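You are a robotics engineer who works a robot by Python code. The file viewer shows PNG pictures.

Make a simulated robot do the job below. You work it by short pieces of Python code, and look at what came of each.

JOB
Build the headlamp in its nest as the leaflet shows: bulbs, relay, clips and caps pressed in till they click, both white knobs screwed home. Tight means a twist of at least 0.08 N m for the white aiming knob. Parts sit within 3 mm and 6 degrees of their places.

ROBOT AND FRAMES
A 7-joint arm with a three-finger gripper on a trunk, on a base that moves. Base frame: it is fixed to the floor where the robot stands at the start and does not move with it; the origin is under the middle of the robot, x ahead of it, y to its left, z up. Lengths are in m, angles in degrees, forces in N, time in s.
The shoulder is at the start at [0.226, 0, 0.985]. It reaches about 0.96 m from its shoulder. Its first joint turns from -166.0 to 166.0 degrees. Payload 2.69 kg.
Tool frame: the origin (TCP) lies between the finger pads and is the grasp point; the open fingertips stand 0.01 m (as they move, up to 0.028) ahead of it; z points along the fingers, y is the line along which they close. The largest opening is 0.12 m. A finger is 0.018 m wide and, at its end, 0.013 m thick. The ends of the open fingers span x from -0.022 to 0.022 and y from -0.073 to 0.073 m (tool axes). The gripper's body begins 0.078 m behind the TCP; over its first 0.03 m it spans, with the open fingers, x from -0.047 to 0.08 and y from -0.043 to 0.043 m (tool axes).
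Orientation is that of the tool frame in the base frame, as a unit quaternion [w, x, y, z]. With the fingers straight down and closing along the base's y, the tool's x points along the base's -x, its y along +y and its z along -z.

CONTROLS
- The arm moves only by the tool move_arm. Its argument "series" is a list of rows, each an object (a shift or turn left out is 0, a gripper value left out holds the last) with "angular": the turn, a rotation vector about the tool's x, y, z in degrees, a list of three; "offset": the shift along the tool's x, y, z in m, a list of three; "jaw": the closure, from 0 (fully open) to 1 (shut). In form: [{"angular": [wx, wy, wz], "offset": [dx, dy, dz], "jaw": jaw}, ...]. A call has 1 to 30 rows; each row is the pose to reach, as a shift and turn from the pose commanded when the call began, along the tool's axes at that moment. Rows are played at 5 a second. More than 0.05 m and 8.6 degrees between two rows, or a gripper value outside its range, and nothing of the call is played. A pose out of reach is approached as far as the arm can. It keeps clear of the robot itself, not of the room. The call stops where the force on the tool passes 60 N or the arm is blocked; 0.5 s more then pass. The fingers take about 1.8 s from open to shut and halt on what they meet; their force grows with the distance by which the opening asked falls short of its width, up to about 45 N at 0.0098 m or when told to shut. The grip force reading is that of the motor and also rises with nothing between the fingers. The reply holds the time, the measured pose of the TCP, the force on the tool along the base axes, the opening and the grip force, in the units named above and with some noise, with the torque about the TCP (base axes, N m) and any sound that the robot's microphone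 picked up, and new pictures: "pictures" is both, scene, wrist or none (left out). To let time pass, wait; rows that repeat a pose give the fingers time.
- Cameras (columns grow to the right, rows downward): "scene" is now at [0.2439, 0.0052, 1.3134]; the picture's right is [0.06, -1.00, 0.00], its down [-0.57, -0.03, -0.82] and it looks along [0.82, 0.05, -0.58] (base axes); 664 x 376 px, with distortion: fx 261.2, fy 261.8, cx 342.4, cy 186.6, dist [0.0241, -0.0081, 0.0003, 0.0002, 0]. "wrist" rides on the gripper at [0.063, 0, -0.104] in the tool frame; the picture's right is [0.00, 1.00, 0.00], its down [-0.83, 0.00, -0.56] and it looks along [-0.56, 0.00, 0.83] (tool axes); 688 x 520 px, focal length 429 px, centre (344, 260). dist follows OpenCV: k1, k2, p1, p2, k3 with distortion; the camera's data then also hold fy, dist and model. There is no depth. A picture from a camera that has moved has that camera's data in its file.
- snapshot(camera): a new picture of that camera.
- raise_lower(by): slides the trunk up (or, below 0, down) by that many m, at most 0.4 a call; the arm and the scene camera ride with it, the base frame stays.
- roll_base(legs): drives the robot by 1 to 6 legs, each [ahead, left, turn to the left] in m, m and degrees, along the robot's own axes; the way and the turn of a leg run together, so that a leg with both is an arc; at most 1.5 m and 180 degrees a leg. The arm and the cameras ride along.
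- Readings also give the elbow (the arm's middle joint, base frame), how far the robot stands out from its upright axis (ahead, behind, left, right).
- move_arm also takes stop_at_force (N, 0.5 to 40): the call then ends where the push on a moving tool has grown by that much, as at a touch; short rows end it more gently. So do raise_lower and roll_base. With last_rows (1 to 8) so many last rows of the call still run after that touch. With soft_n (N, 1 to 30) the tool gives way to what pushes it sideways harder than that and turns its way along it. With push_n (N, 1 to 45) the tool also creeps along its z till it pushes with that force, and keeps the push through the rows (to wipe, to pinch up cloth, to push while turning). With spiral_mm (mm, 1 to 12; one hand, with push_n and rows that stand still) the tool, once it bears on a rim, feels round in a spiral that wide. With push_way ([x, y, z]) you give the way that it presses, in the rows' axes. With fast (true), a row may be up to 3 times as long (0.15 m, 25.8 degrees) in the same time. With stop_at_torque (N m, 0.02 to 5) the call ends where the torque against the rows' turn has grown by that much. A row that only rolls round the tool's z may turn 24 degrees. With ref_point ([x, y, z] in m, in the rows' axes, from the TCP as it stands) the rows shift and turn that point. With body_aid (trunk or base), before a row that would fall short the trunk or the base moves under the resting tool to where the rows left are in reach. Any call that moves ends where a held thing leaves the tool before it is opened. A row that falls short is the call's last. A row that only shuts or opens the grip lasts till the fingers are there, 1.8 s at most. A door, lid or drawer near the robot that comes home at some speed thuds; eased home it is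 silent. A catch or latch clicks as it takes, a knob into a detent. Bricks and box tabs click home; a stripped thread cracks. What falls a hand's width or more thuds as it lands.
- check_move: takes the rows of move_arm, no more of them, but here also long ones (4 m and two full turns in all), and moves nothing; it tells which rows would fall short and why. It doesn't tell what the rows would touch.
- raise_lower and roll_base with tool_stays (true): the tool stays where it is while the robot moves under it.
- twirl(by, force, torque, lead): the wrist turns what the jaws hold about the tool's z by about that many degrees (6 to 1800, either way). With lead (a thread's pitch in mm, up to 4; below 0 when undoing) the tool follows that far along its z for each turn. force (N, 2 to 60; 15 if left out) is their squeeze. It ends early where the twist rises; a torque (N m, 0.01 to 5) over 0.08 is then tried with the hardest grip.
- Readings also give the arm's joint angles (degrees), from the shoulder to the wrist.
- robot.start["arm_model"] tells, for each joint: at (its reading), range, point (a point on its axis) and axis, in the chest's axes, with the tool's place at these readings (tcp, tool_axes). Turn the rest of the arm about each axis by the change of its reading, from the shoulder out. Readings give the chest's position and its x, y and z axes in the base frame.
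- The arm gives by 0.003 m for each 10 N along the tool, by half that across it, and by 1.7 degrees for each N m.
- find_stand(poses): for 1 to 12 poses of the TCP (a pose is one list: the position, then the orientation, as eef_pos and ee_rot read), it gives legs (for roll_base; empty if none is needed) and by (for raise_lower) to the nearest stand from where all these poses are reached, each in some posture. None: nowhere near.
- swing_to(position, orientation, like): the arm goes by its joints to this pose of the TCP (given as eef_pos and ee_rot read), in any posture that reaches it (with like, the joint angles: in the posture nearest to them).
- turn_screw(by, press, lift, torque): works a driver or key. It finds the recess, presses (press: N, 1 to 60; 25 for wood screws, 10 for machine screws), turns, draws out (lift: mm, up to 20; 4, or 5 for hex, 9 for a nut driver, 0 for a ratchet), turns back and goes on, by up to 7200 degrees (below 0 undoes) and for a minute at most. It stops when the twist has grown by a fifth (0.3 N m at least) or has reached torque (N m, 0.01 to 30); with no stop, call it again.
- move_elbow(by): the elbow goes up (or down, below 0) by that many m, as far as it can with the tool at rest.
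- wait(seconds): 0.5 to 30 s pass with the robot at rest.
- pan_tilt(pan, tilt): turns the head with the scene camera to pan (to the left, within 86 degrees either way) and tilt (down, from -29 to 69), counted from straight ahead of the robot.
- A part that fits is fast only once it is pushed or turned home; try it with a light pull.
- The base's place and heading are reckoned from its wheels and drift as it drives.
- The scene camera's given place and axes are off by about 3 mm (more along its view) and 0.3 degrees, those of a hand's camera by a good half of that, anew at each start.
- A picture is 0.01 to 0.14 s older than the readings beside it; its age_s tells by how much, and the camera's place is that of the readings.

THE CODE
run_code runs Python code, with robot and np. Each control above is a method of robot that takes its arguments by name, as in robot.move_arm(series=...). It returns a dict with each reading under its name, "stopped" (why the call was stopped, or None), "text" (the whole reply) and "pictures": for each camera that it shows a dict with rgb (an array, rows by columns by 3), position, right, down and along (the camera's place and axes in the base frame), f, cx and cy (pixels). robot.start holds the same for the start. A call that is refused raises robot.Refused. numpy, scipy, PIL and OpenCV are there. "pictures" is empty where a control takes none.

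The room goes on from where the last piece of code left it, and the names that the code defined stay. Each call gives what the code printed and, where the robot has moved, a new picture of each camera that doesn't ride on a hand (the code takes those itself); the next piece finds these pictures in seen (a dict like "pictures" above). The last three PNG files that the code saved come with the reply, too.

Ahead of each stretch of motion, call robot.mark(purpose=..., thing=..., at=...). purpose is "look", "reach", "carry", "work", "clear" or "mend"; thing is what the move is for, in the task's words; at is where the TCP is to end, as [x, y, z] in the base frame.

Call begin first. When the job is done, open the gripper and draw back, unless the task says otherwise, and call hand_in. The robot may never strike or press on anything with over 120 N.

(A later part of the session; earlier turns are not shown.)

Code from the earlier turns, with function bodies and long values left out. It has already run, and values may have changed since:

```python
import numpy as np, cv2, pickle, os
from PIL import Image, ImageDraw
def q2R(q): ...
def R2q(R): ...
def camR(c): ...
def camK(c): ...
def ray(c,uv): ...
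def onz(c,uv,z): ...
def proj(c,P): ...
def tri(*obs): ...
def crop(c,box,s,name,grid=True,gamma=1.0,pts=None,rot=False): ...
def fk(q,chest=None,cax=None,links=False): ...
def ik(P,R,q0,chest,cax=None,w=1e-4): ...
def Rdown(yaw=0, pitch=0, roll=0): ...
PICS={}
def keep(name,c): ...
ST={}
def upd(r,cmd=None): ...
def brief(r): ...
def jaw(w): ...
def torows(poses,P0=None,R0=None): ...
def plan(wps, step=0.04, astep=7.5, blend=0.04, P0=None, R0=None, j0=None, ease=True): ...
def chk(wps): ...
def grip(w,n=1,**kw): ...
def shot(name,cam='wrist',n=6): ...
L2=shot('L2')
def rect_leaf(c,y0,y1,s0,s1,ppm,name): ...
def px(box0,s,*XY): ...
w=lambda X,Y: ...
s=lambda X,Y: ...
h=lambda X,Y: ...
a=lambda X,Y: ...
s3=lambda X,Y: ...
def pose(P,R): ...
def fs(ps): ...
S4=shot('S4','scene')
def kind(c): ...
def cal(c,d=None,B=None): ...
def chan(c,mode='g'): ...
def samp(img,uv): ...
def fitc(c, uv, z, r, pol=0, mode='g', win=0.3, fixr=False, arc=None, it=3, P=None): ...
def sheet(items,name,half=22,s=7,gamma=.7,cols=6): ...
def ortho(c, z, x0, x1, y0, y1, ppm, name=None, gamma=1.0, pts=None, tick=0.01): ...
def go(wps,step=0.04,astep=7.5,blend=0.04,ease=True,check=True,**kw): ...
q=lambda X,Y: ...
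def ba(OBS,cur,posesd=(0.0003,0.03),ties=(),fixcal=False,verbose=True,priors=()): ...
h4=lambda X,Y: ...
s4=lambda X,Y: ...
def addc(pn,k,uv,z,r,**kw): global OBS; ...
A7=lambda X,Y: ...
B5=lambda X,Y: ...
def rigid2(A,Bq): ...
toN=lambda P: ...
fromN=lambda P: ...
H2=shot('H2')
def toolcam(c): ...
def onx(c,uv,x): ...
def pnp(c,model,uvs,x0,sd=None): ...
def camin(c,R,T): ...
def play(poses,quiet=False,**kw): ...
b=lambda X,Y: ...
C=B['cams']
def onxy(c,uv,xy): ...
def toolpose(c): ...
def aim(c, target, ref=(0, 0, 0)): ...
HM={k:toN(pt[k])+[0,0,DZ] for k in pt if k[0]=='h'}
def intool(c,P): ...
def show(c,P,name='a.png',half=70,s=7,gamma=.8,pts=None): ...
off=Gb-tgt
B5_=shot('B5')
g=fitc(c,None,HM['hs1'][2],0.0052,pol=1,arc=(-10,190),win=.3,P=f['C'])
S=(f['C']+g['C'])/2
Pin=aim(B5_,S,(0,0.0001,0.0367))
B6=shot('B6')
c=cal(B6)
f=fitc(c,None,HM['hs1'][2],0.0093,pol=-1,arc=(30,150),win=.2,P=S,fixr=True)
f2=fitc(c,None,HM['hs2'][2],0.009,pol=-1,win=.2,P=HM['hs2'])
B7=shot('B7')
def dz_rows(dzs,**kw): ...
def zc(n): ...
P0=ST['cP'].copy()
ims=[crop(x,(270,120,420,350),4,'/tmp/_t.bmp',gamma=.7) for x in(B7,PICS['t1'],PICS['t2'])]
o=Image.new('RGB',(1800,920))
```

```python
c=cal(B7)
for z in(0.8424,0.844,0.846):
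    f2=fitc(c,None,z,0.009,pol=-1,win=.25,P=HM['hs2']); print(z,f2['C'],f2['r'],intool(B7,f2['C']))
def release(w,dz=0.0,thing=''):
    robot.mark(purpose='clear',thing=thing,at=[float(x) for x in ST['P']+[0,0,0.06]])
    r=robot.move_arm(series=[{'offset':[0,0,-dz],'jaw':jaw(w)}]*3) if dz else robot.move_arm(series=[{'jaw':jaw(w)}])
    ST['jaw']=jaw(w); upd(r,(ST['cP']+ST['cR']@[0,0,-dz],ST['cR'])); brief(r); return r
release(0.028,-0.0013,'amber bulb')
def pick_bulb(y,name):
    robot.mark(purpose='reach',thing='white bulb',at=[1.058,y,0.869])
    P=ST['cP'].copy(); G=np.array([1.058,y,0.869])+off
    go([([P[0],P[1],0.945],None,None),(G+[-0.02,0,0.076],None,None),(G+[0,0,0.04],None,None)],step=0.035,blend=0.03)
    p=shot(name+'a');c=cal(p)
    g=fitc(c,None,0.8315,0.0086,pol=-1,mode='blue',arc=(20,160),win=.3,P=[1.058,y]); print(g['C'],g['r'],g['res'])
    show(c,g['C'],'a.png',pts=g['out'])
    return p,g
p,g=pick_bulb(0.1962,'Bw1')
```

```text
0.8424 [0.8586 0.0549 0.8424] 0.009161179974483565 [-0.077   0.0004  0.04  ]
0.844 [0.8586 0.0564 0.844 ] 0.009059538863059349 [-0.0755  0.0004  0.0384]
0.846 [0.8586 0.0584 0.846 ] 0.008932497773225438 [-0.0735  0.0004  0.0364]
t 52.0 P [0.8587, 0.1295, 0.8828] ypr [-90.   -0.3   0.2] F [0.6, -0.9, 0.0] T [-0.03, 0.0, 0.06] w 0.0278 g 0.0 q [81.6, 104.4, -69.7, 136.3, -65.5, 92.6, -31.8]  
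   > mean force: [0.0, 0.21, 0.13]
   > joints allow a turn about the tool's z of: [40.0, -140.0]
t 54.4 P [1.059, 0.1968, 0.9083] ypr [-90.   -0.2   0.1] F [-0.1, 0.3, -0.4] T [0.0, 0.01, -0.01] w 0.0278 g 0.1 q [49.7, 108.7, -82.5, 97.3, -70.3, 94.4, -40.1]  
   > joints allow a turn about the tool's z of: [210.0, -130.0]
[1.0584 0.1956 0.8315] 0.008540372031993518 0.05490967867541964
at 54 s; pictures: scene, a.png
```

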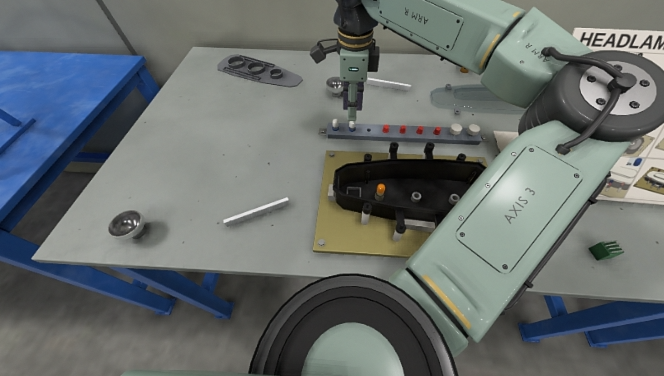

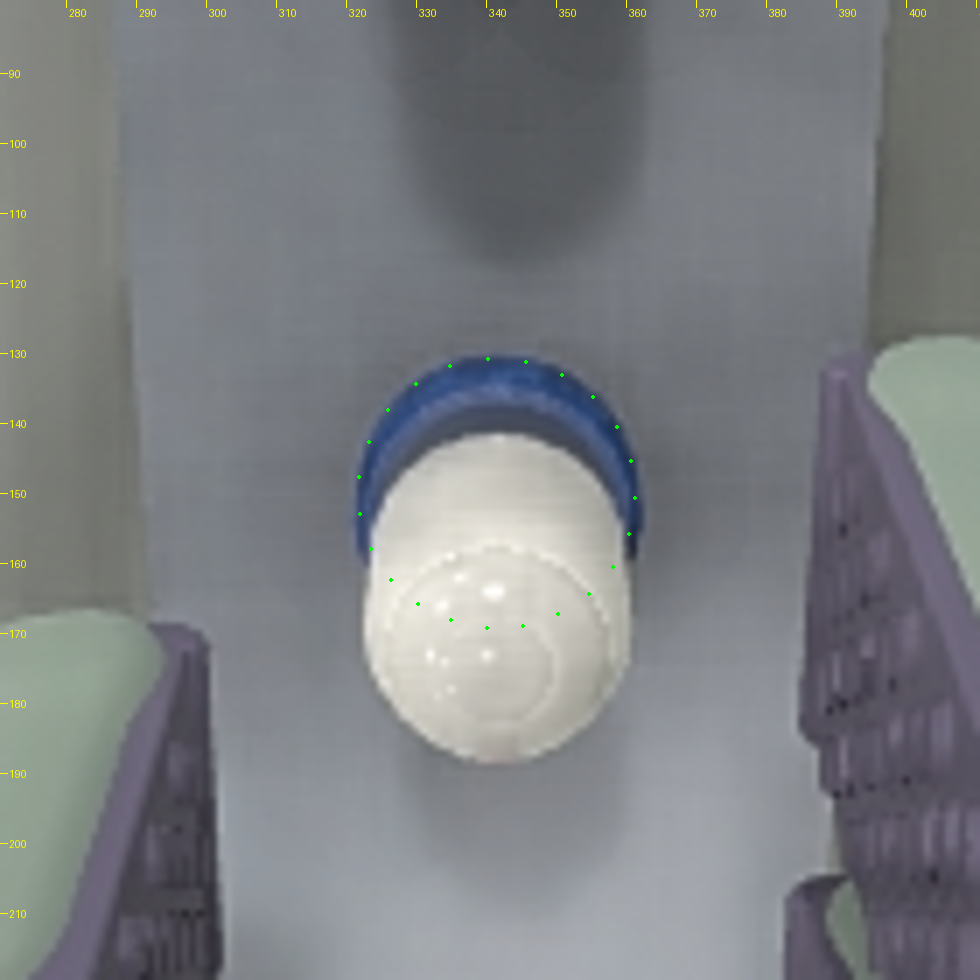

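```python
for k in HM: HM[k][2]+=0.0025
def take_bulb(p,g,sock,name):
    G=aim(p,[g['C'][0],g['C'][1]+0.0002,0.8685])
    r=go([(G,None,None)],step=0.02,stop_at_force=6)
    assert not r['stopped']
    grip(0.0065)
    robot.mark(purpose='carry',thing='white bulb',at=list(HM[sock]+[0,0,0.0374]))
    H=HM[sock]+[0,0,0.0374+0.02]+[-0.0003,-0.0015,0.001]
    go([(G+[0,0,0.088],None,None),(H+[0.0,0,0.055],None,None),(H,None,None)],step=0.035,blend=0.04)
    p=shot(name+'b');c=cal(p)
    f=fitc(c,None,HM[sock][2],0.009,pol=-1,arc=(10,170),win=.3,P=HM[sock],fixr=True); g=fitc(c,None,HM[sock][2],0.00525,pol=1,arc=(20,160),win=.3,P=f['C'],fixr=True)
    col=fitc(c,None,toolpose(p)[0][2]-0.0372,0.0086,pol=-1,mode='blue',arc=(45,135),win=.2,P=toolpose(p)[0],fixr=True)
    print('socket',f['C'],g['C'],intool(p,f['C']),intool(p,g['C']),'collar',intool(p,col['C']))
    crop(p,(270,110,420,350),5,'a.png',gamma=.7,pts=np.r_[f['out'],g['out'],col['out']])
    return p,f,g,col
p,f,g,col=take_bulb(p,g,'hs2','Bw1')
```

```text
t 56.4 P [1.0567, 0.1964, 0.8679] ypr [-90.   -0.3   0.2] F [0.5, 0.6, -0.8] T [0.03, 0.02, 0.02] w 0.0278 g 0.2 q [50.1, 106.0, -85.6, 100.1, -73.5, 91.1, -38.9]  
   > joints allow a turn about the tool's z of: [210.0, -130.0]
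t 57.7 P [1.0579, 0.1955, 0.8695] ypr [-90.   -0.3   0.2] F [-1.1, 0.1, -0.7] T [-0.01, -0.01, 0.02] w 0.0143 g 25.8 q [50.1, 106.1, -85.5, 100.1, -73.4, 91.2, -38.9]  
   > mean force: [0.32, 0.25, 0.36]
   > joints allow a turn about the tool's z of: [210.0, -130.0]
t 60.7 P [0.859, 0.0583, 0.9013] ypr [-90.   -0.3   0.2] F [-0.5, -0.6, -0.4] T [0.0, -0.01, 0.0] w 0.0143 g 26.4 q [90.5, 101.5, -67.1, 131.5, -65.9, 98.5, -44.6]  
   > joints allow a turn about the tool's z of: [60.0, -130.0]
socket [0.8588 0.0563 0.8449] [0.8588 0.0562 0.8449] [-0.002   0.0005  0.0561] [-0.0021  0.0005  0.0561] collar [-0.0006 -0.      0.0372]
at 61 s; pictures: scene, a.png
```

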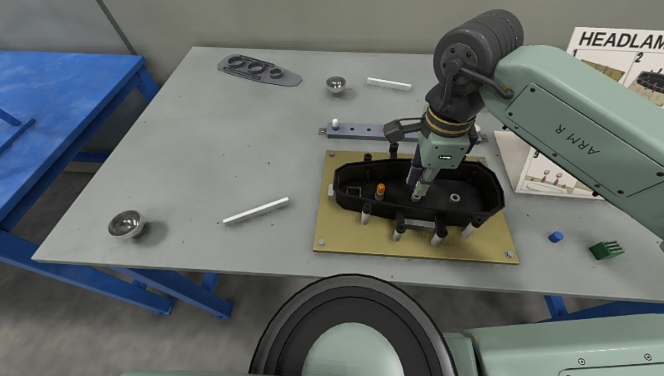

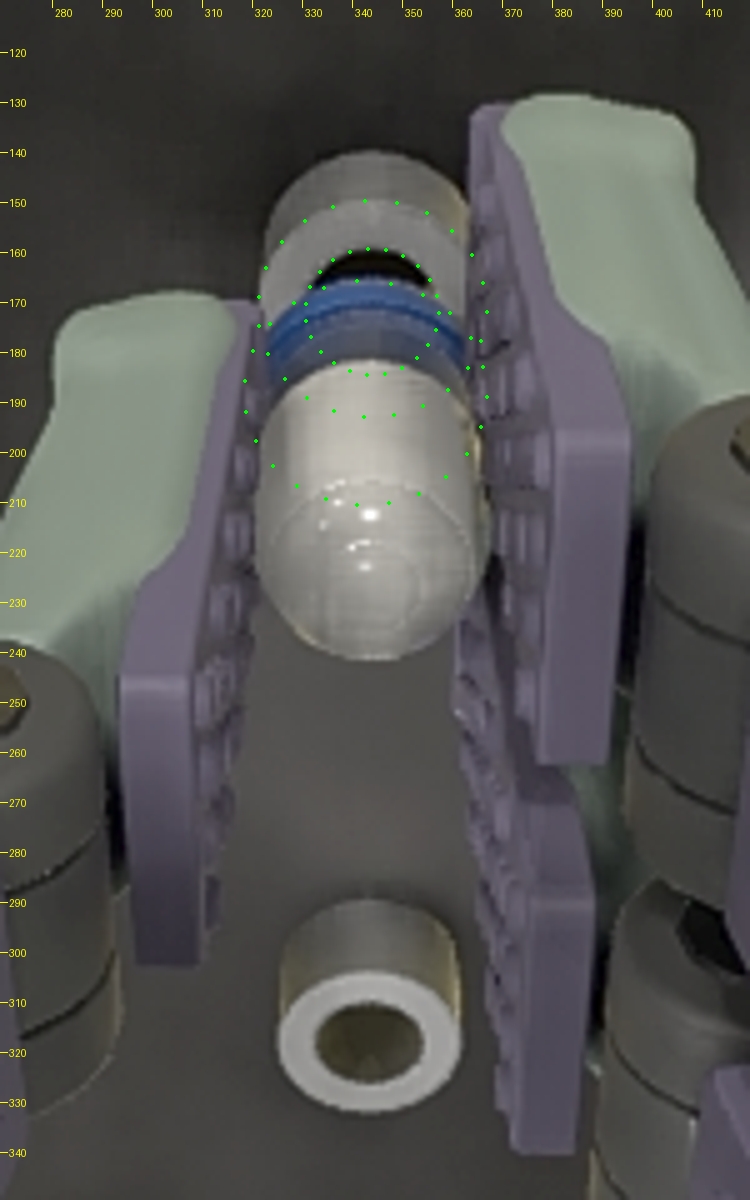

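```python
def insert(p,S,ref,thing,lead=0.013,over=0.004,F=8,step=0.003):
    Pin=aim(p,S,ref)
    robot.mark(purpose='work',thing=thing,at=[float(x) for x in Pin])
    ps=[(Pin+[0,0,lead+0.002],ST['cR'],None),(Pin+[0,0,lead],ST['cR'],None)]+[(Pin+[0,0,d],ST['cR'],None) for d in np.linspace(lead,-over,int(np.ceil((lead+over)/step))+1)[1:]]
    r=play(ps,stop_at_force=F); print('   seat z',round(Pin[2],4),'cmd z',ST['cP'][2].round(4)); return r,Pin
def press_pull(press=0.005,pull=0.0015):
    r1=dz_rows([-press*.6,-press,-press,-press]); z1=zc('t1')
    r2=dz_rows([press*.8,press+pull,press+pull,press+pull,press+pull]); z2=zc('t2'); print(z1,z2); return r1,r2
r,Pin=insert(p,(f['C']+g['C'])/2,(-0.0005,0,0.0374),'white bulb')
if 'snap' in r['text']: press_pull()
crop(shot('t'),(270,110,420,350),4,'a.png',gamma=.7)
```

```text
t 62.6 P [0.8582, 0.0574, 0.8829] ypr [-90.   -0.3   0.2] F [-1.5, 3.7, 7.0] T [0.08, 0.06, -0.04] w 0.0137 g 26.3 q [90.8, 100.0, -69.7, 132.7, -68.6, 97.2, -44.7]  
   > joints allow a turn about the tool's z of: [70.0, -130.0]
   > heard: snap
   seat z 0.8846 cmd z 0.8806
t 63.5 P [0.8581, 0.0559, 0.8807] ypr [-90.   -0.3   0.3] F [-0.8, 1.2, 20.6] T [-0.02, 0.1, 0.02] w 0.0135 g 24.8 q [90.9, 99.9, -69.9, 132.8, -68.9, 97.1, -44.7]  
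   > mean force: [-1.51, 1.78, 19.93]
   > joints allow a turn about the tool's z of: [70.0, -130.0]
t 64.6 P [0.8581, 0.0558, 0.8807] ypr [-90.   -0.4   0.2] F [-0.5, 2.0, 2.8] T [-0.01, 0.0, 0.03] w 0.0135 g 24.9 q [90.9, 100.0, -69.7, 132.8, -68.7, 97.2, -44.7]  
   > mean force: [-1.07, 2.52, 2.77]
   > joints allow a turn about the tool's z of: [70.0, -130.0]
[0.8584 0.0564 0.8805] [0.8585 0.0564 0.8806]
at 65 s; pictures: scene, a.png
```

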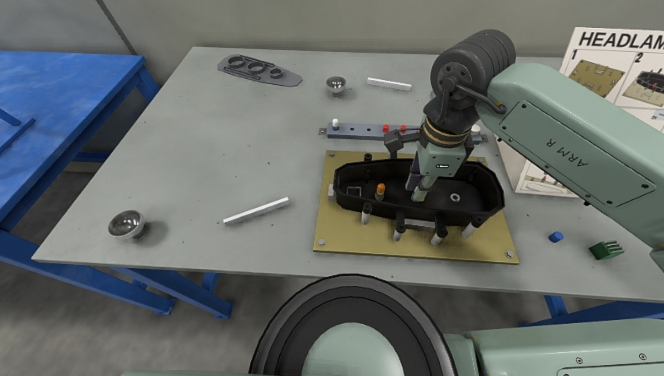

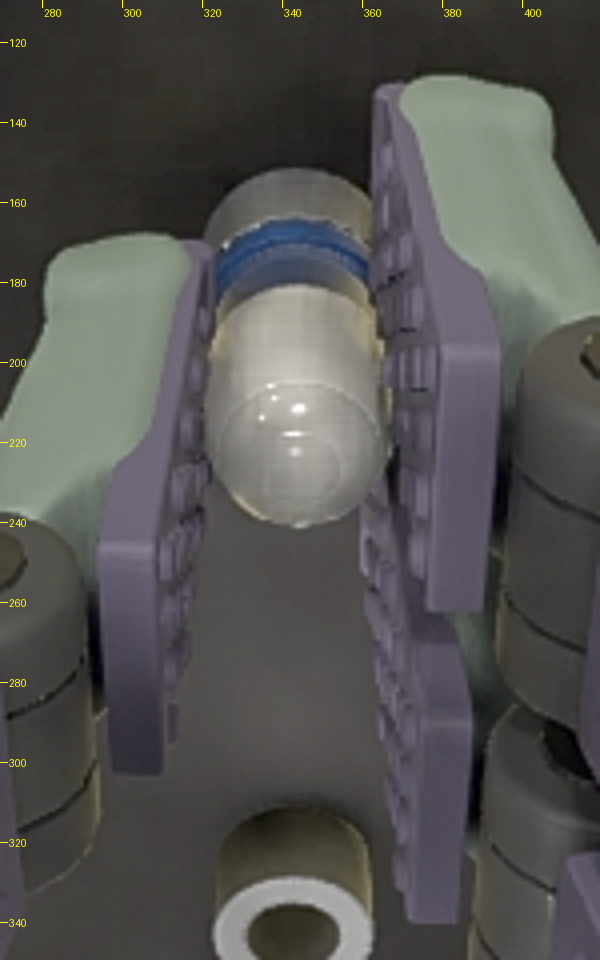

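```python
import re
def meanF(r):
    m=re.search(r'mean force: \[(.*?)\]',r['text']); return np.array([float(x) for x in m.group(1).split(',')]) if m else np.array(r['force'])
def pull(d=0.0015):
    u=meanF(ST['r'])[2]*0.00035+d
    r=dz_rows([u*.6,u,u,u,u]); return meanF(r)[2]
def press_pull(F=16,d=0.0015):
    u=max(F-meanF(ST['r'])[2],0)*0.00035
    r1=dz_rows([-u*.6,-u,-u,-u]); return r1,pull(d)
fz=pull()
assert fz<-1.3
release(0.028,-0.001,'white bulb')
p,g=pick_bulb(0.238,'Bw2')
assert g['res']<0.2 and np.linalg.norm(g['C'][:2]-[1.058,0.238])<0.003
p,f,g,col=take_bulb(p,g,'hs3','Bw2')
```

```text
t 65.7 P [0.8582, 0.0558, 0.8808] ypr [-89.8  -0.4   0.2] F [-0.2, 2.7, -2.9] T [0.06, -0.08, -0.07] w 0.0135 g 24.6 q [91.0, 99.9, -69.7, 132.8, -68.7, 97.2, -44.8]  
   > mean force: [-0.75, 3.03, -2.24]
   > joints allow a turn about the tool's z of: [70.0, -130.0]
t 66.9 P [0.8581, 0.0555, 0.881] ypr [-89.8  -0.4   0.2] F [-0.7, -0.1, 0.1] T [-0.01, 0.04, 0.03] w 0.0275 g 0.1 q [91.0, 99.9, -69.7, 132.7, -68.7, 97.3, -44.8]  
   > mean force: [-0.58, -0.39, -0.15]
   > joints allow a turn about the tool's z of: [70.0, -130.0]
t 69.8 P [1.0586, 0.236, 0.9094] ypr [-89.8  -0.2  -0.1] F [0.2, -0.2, -0.1] T [0.04, 0.0, -0.04] w 0.0275 g 0.1 q [45.0, 110.2, -84.0, 96.8, -69.0, 93.1, -36.3]  
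   > joints allow a turn about the tool's z of: [210.0, -140.0]
[1.0579 0.2391 0.8315] 0.008569628665041521 0.04060402806907144
t 71.9 P [1.0585, 0.2391, 0.8685] ypr [-89.9  -0.2   0.1] F [0.2, 0.4, 0.3] T [-0.02, -0.04, 0.02] w 0.0275 g 0.0 q [45.0, 107.4, -87.1, 99.3, -72.3, 89.7, -35.1]  
   > joints allow a turn about the tool's z of: [210.0, -140.0]
t 73.0 P [1.0588, 0.2391, 0.8685] ypr [-89.9  -0.3   0.2] F [0.4, -0.1, -0.7] T [-0.01, 0.02, 0.02] w 0.0143 g 27.4 q [44.9, 107.4, -87.1, 99.3, -72.3, 89.7, -35.1]  
   > mean force: [0.09, 0.0, -0.07]
   > joints allow a turn about the tool's z of: [210.0, -140.0]
t 76.4 P [0.8587, -0.0191, 0.903] ypr [-89.9  -0.2   0.1] F [0.0, -0.1, 0.3] T [0.02, 0.01, -0.02] w 0.0143 g 27.4 q [98.8, 102.3, -70.3, 125.4, -68.2, 98.2, -59.4]  
   > joints allow a turn about the tool's z of: [60.0, -110.0]
socket [ 0.859  -0.0184  0.8449] [ 0.859  -0.0184  0.8449] [-0.0005  0.0006  0.0561] [-0.0005  0.0006  0.0561] collar [-0.0008  0.0001  0.0372]
at 76 s; pictures: scene, a.png
```

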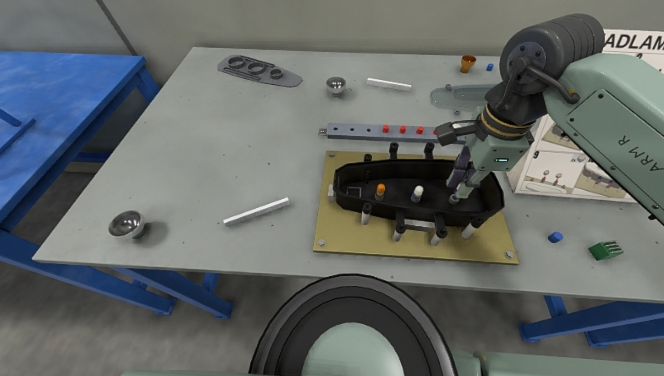

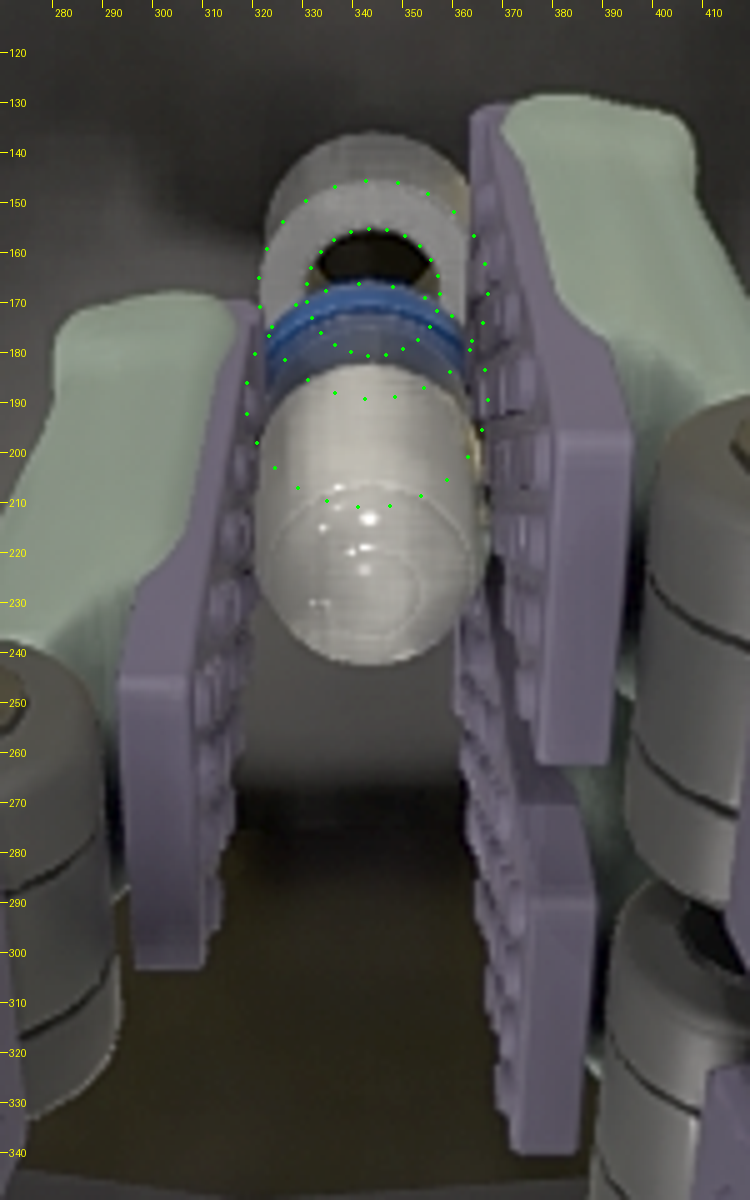

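```python
r,Pin=insert(p,(f['C']+g['C'])/2,(-0.0009,0.0001,0.0374),'white bulb',over=0.006,F=10)
if 'snap' in r['text']:
    r1,fz=press_pull()
crop(shot('t'),(270,110,420,350),4,'a.png',gamma=.7)
crop(S4,(535,220,635,275),14,'b.png',gamma=.6)
crop(L2,(405,350,440,395),20,'c.png',rot=True,grid=False,gamma=.7)
```

```text
t 79.0 P [0.8594, -0.0182, 0.8827] ypr [-89.9  -0.2   0.2] F [0.5, 0.0, 0.4] T [-0.01, -0.06, 0.0] w 0.0143 g 27.3 q [98.9, 100.9, -72.5, 126.8, -70.6, 96.7, -59.0] STOP: stopped in row 9: the force on the tool changed by as much as was asked; the commanded pose now lies on the row's line, as far along as the tool got
   > joints allow a turn about the tool's z of: [70.0, -110.0]
   > heard: snap
   > stopped in row 9: the force on the tool changed by as much as was asked; the commanded pose now lies on the row's line, as far along as the tool got
   seat z 0.8846 cmd z 0.8827
t 79.9 P [0.8594, -0.0182, 0.8827] ypr [-90.   -0.2   0.2] F [0.4, -0.8, 14.8] T [0.01, 0.03, 0.0] w 0.0143 g 27.6 q [98.8, 100.9, -72.6, 126.8, -70.7, 96.7, -59.0]  
   > mean force: [0.13, 0.03, 14.99]
   > joints allow a turn about the tool's z of: [80.0, -110.0]
t 81.0 P [0.8589, -0.0182, 0.8831] ypr [-90.   -0.1   0.1] F [0.8, 0.5, -3.0] T [-0.02, -0.03, 0.01] w 0.0143 g 27.3 q [98.9, 100.9, -72.5, 126.8, -70.5, 96.8, -59.0]  
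   > mean force: [1.0, -0.08, -2.36]
   > joints allow a turn about the tool's z of: [70.0, -110.0]
at 81 s; pictures: scene, a.png, b.png, c.png
```

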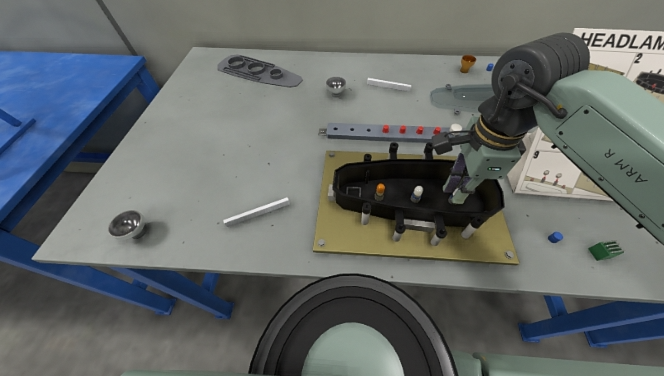

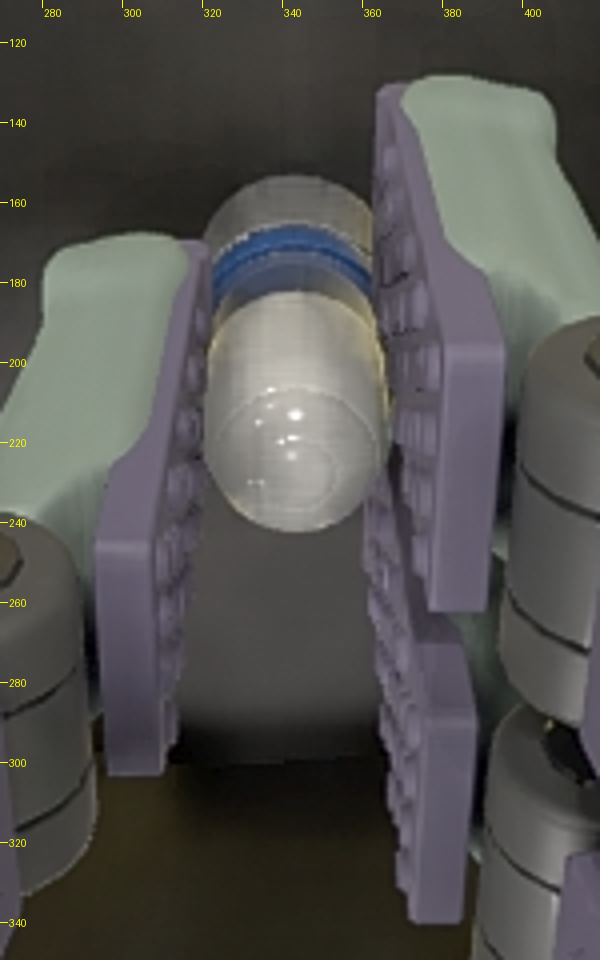

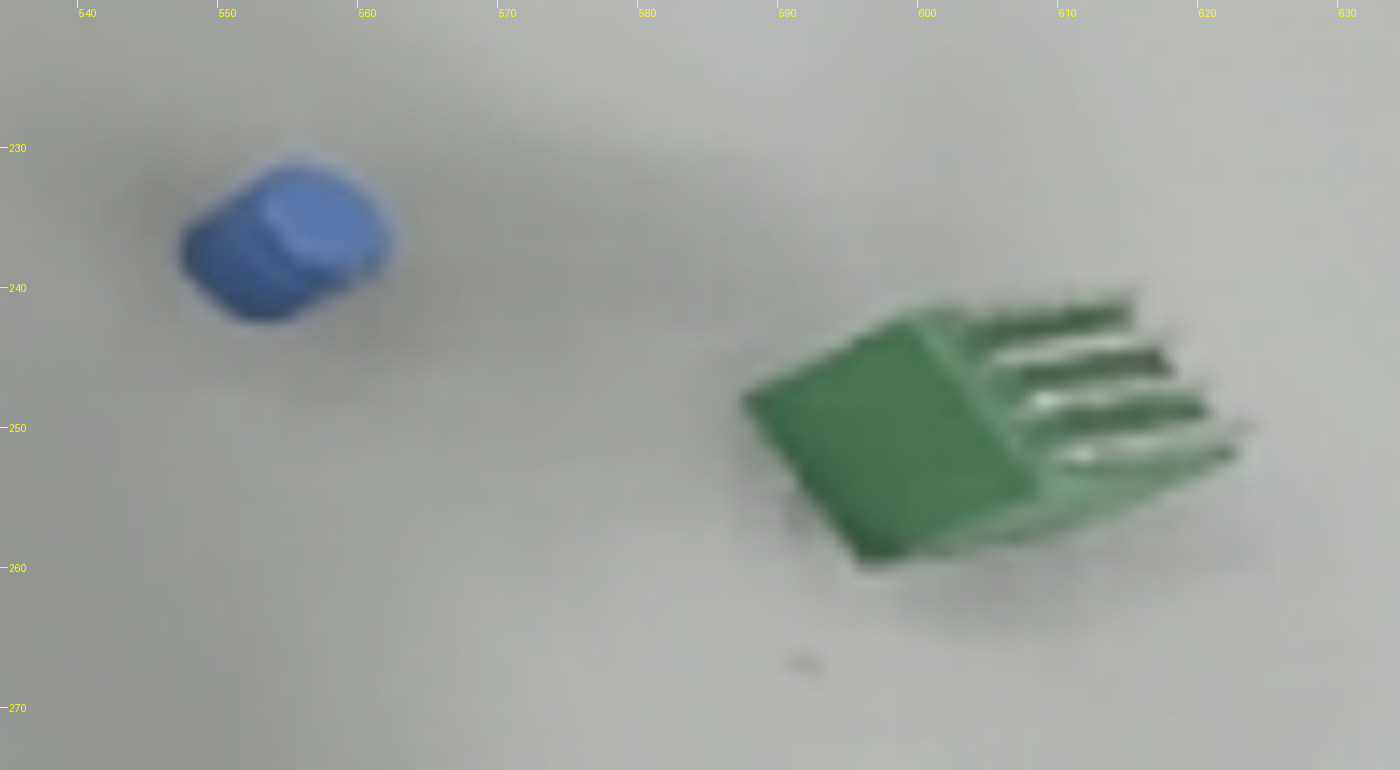

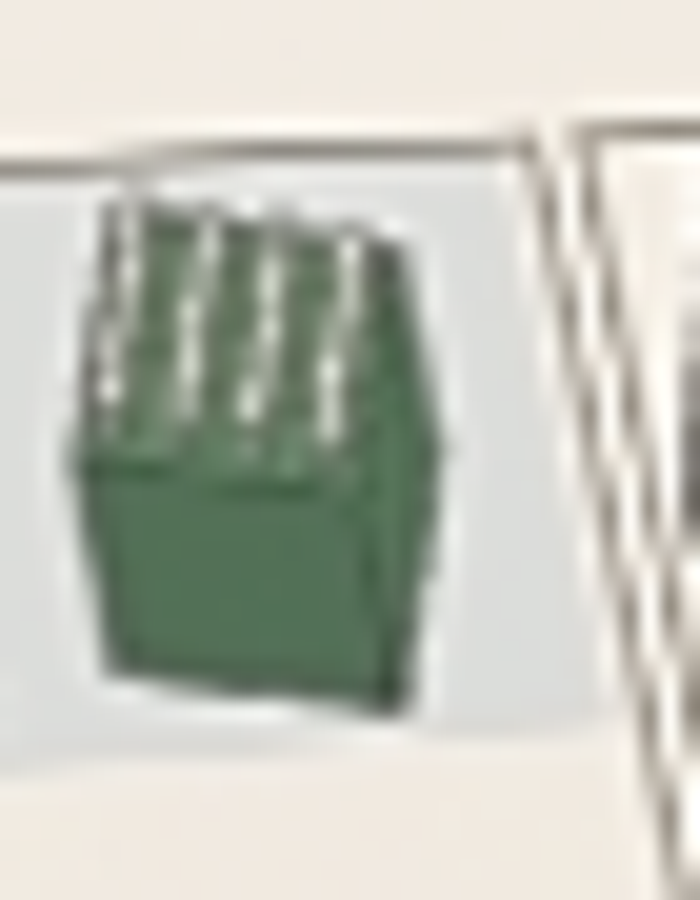

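```python
tc=toolcam(H2)
print('front finger back',[onx(tc,q(*p),0.0205).round(4) for p in[(1128,335),(1135,365),(1165,415),(1200,465),(1338,520)]])
print('single back',[onx(tc,q(*p),0.0075).round(4) for p in[(598,432),(594,470),(560,530),(522,585),(412,645)]])
c=C['H1']
print('end inner',[toN(onz(c,A7(*p),0.870)).round(4) for p in[(345,398),(490,238),(965,245),(1131,490)]])
print('end outer',[toN(onz(c,A7(*p),0.876)).round(4) for p in[(232,347),(463,69),(1019,107),(1246,459)]])
print('relay sock',[toN(onz(c,A7(*p),0.828)).round(4) for p in[(566,398),(890,412),(873,698),(566,684)]])
r3=lambda X,Y:px((445,225),14,X,Y); r4=lambda X,Y:px((535,220),14,X,Y)
for n,p3,p4 in[('top far-left',(800,268),(905,315)),('top near-left',(885,445),(1045,490)),('top near-right',(1095,412),(1243,452)),('bot far-left',(697,355),(740,398)),('bot near-left',(780,520),(865,570)),('cap',(277,172),(325,218))]:
    print(n,tri((C['S3'],r3(*p3)),(C['S4'],r4(*p4))), onz(C['S3'],r3(*p3),0.818 if 'bot' in n else 0.845))
ortho(c,0.870,*[1.02,1.13,0.58,0.69],12000,'a.png',gamma=.45)
```

```text
front finger back [array([0.0205, 0.0346, 0.0333]), array([0.0205, 0.0331, 0.0219]), array([0.0205, 0.0329, 0.006 ]), array([ 0.0205,  0.0332, -0.0069]), array([ 0.0205,  0.0424, -0.0185])]
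single back [array([ 0.0075, -0.0348,  0.0325]), array([ 0.0075, -0.0329,  0.0203]), array([ 0.0075, -0.0334,  0.0042]), array([ 0.0075, -0.0345, -0.0079]), array([ 0.0075, -0.0419, -0.0191])]
end inner [array([0.8287, 0.2021, 0.87  ]), array([0.8398, 0.2134, 0.87  ]), array([0.8752, 0.2144, 0.87  ]), array([0.8895, 0.198 , 0.87  ])]
end outer [array([0.8212, 0.2061, 0.876 ]), array([0.8384, 0.2246, 0.876 ]), array([0.8778, 0.2239, 0.876 ]), array([0.8971, 0.2016, 0.876 ])]
relay sock [array([0.8437, 0.1964, 0.828 ]), array([0.8727, 0.1964, 0.828 ]), array([0.8728, 0.1718, 0.828 ]), array([0.844 , 0.1719, 0.828 ])]
top far-left (array([ 0.7821, -0.2595,  0.8435]), [0.2, 0.2]) [ 0.7817 -0.2586  0.845 ]
top near-left (array([ 0.7571, -0.2603,  0.8484]), [0.17, 0.17]) [ 0.7588 -0.2624  0.845 ]
top near-right (array([ 0.764 , -0.2877,  0.8474]), [0.01, 0.01]) [ 0.765  -0.2894  0.845 ]
bot far-left (array([ 0.7815, -0.2589,  0.8164]), [0.0, 0.0]) [ 0.7808 -0.258   0.818 ]
bot near-left (array([ 0.7583, -0.2627,  0.8179]), [0.29, 0.29]) [ 0.7588 -0.2627  0.818 ]
cap (array([ 0.7958, -0.2008,  0.8331]), [0.13, 0.13]) [ 0.7903 -0.1953  0.845 ]
at 81 s; pictures: a.png
```

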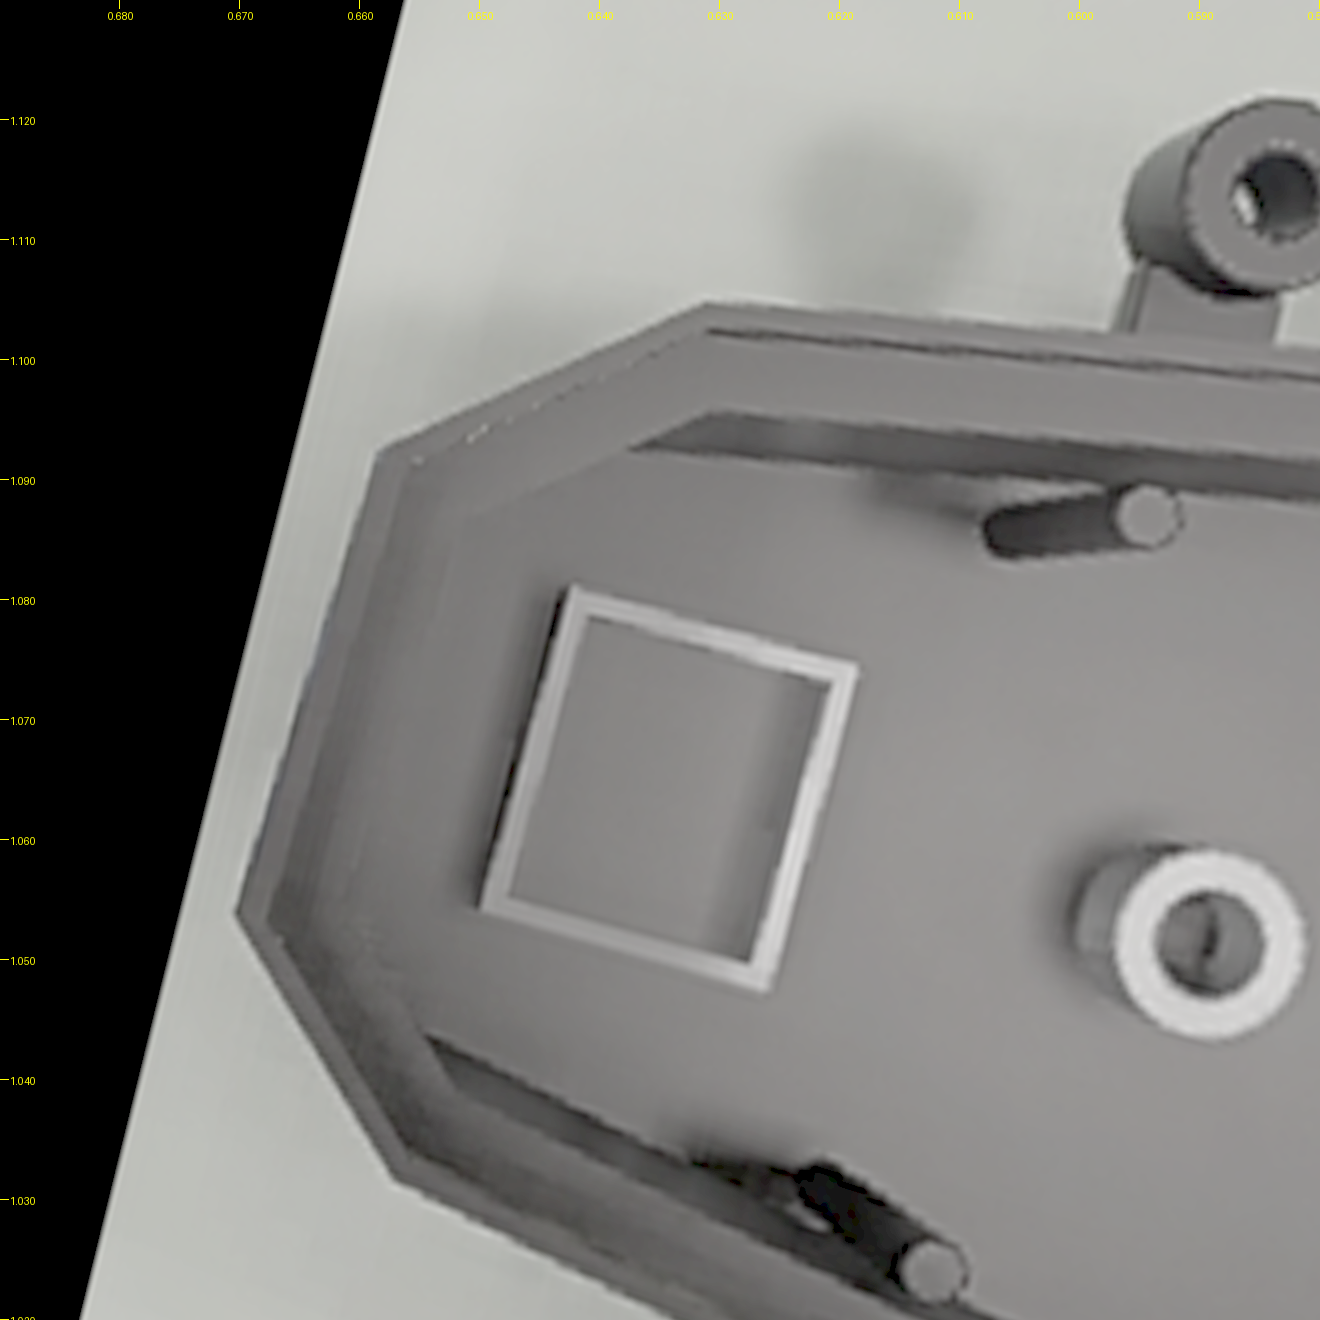

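```python
release(0.028,-0.001,'white bulb')
robot.mark(purpose='reach',thing='relay',at=[0.773,-0.274,0.865])
P=ST['cP'].copy()
r=go([([P[0],P[1],0.955],None,None),([0.773,-0.262,0.955],Rdown(-79),jaw(0.045)),([0.773,-0.274,0.91],None,None)],step=0.035,blend=0.035)
print(r['elbow'])
R1=shot('R1');c=cal(R1)
show(c,[0.773,-0.274,0.835],'a.png',half=90,s=7,gamma=.7)
ortho(c,0.846,0.745,0.80,-0.30,-0.245,20000,'b.png',gamma=.6,tick=0.005)
```

```text
t 82.2 P [0.8589, -0.0182, 0.8832] ypr [-90.   -0.1   0.1] F [0.3, 0.6, 0.0] T [-0.04, 0.01, -0.03] w 0.0279 g 0.0 q [98.9, 101.0, -72.5, 126.8, -70.5, 96.8, -59.0]  
   > mean force: [-0.32, -0.15, -0.19]
   > joints allow a turn about the tool's z of: [70.0, -110.0]
t 85.2 P [0.7732, -0.2714, 0.9091] ypr [-79.3   0.1   0.1] F [-1.0, -0.2, 0.3] T [-0.01, 0.01, 0.0] w 0.0443 g 0.0 q [115.7, 104.2, -78.8, 98.5, -74.2, 98.6, -115.2]  
   > joints allow a turn about the tool's z of: [70.0, -60.0]
[0.4366, -0.1499, 1.0772]
at 85 s; pictures: scene, a.png, b.png
```

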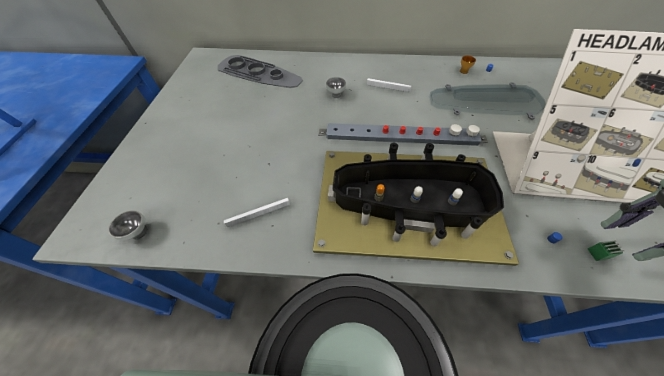

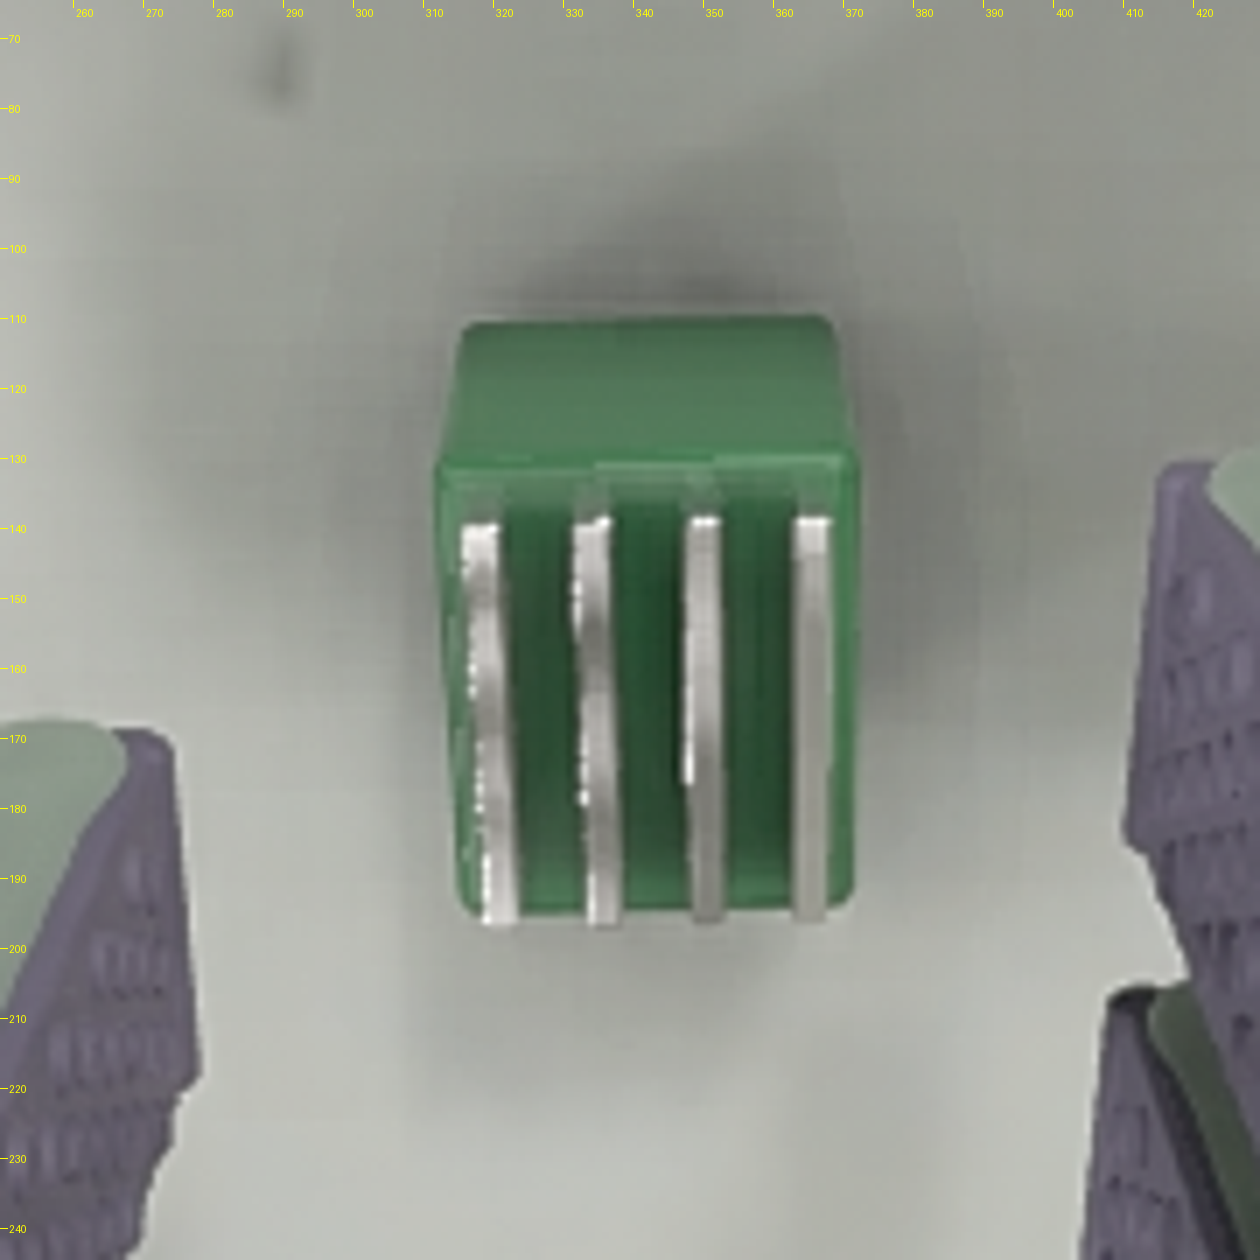

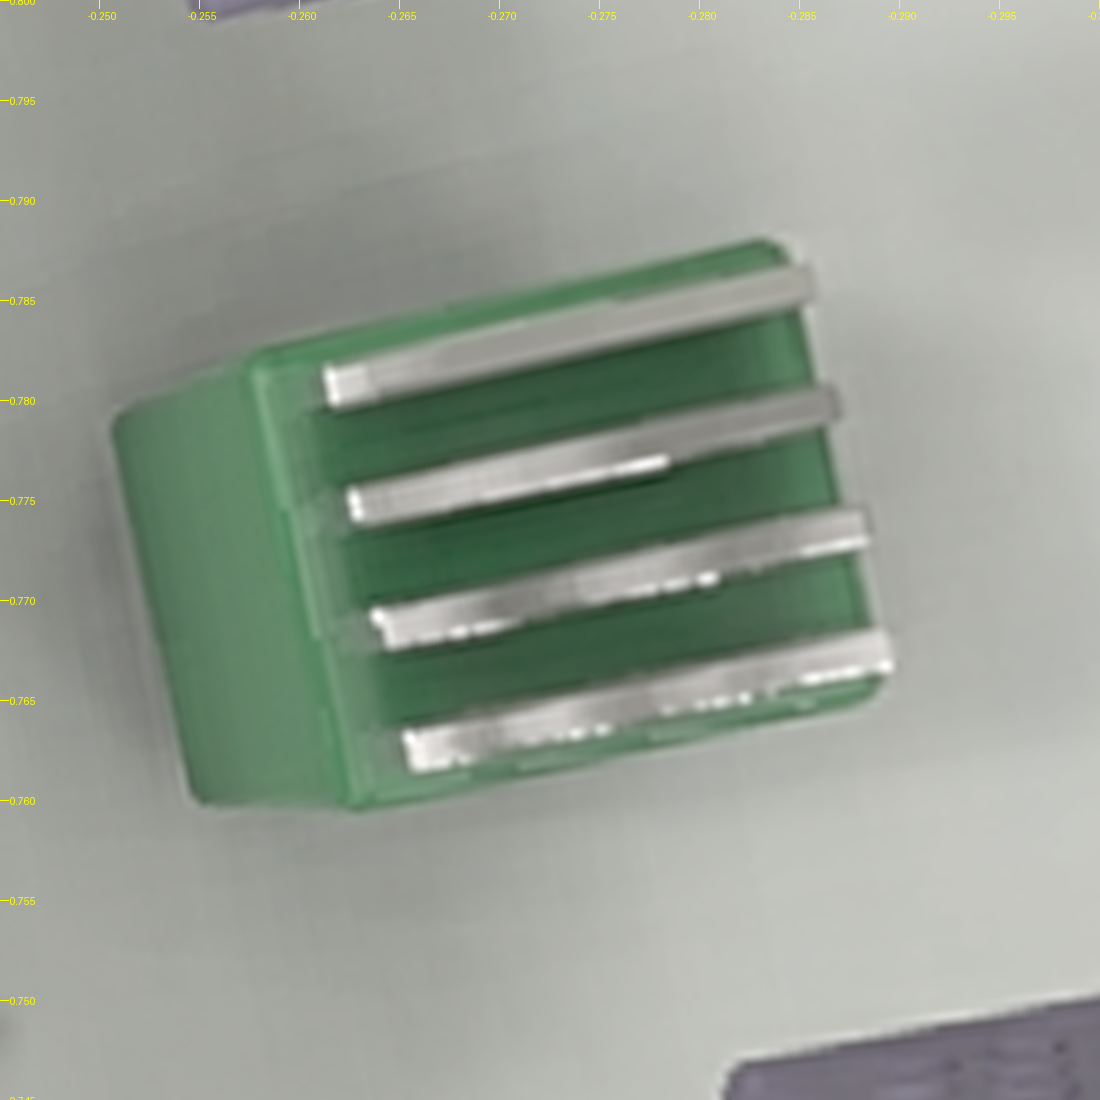

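```python
u0=proj(c,[0.773,-0.274,0.835])[0]; rr=lambda X,Y:px((int(u0[0])-90,int(u0[1])-90),7,X,Y)
bot=onz(c,rr(647,319),0.818); top=onxy(c,rr(647,459),bot); print(bot,top)
for z in(0.840,0.843,0.846):
    l,r_,n,fa=[onz(c,rr(*p),z) for p in[(445,690),(858,685),(647,459),(655,911)]]; print(z,np.linalg.norm(l-r_),np.linalg.norm(n-fa),(n+fa)/2,(l+r_)/2)
z=0.844
l,r_,n,fa=[onz(c,rr(*p),z) for p in[(445,690),(858,685),(647,459),(655,911)]]
ey=np.array([np.cos(np.radians(11.8)),np.sin(np.radians(11.8)),0]); ctr=(n+fa)/2; ctr=ctr+ey*(((l+r_)/2-ctr)@ey); print(ctr)
G=aim(R1,[ctr[0],ctr[1],0.8615])
r=go([(G,Rdown(-78.0),None)],step=0.02,stop_at_force=6)
R2_=shot('R2')
grip(0.014)
R3=shot('R3')
robot.mark(purpose='carry',thing='relay',at=[0.858,0.184,0.877])
ims=[crop(x,(270,110,420,300),5,'/tmp/_t.bmp',gamma=.7) for x in(R2_,R3)]
o=Image.new('RGB',(1500,950));[o.paste(im,(750*i,0)) for i,im in enumerate(ims)];o.save('a.png')
print(toolpose(R2_)[0],toolpose(R3)[0])
H=np.array([0.8583,0.184,0.935])
chk([(G+[0,0,0.11],None),([0.84,-0.03,0.975],Rdown(-130)),(H+[0,0,0.04],Rdown(-180)),(H,None),(H-[0,0,0.065],None)])
```

```text
[ 0.7708 -0.2597  0.818 ] [ 0.7708 -0.2597  0.8468]
0.84 0.02479251968578259 0.02840818003150778 [ 0.7742 -0.2757  0.84  ] [ 0.7741 -0.2752  0.84  ]
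0.843 0.024361142371492513 0.027913892054280114 [ 0.7739 -0.2745  0.843 ] [ 0.7739 -0.2741  0.843 ]
0.846 0.023929765057202335 0.02741960407705248 [ 0.7737 -0.2734  0.846 ] [ 0.7737 -0.2729  0.846 ]
[ 0.7739 -0.2741  0.844 ]
t 87.5 P [0.7734, -0.2728, 0.8607] ypr [-78.1  -0.    0. ] F [-0.1, -0.5, -0.4] T [-0.02, 0.0, -0.01] w 0.0443 g 0.1 q [116.0, 100.6, -82.5, 100.7, -78.1, 95.2, -115.6]  
   > joints allow a turn about the tool's z of: [120.0, -50.0]
t 88.7 P [0.7734, -0.2728, 0.8606] ypr [-78.1  -0.    0. ] F [0.1, 0.5, 0.7] T [-0.02, 0.03, -0.01] w 0.0246 g 41.8 q [116.0, 100.6, -82.5, 100.8, -78.1, 95.2, -115.6]  
   > mean force: [-0.1, -0.29, -0.19]
   > joints allow a turn about the tool's z of: [120.0, -50.0]
[ 0.7722 -0.2741  0.8598] [ 0.7722 -0.2741  0.8597]
every row is in reach
at 89 s; pictures: scene, a.png
```

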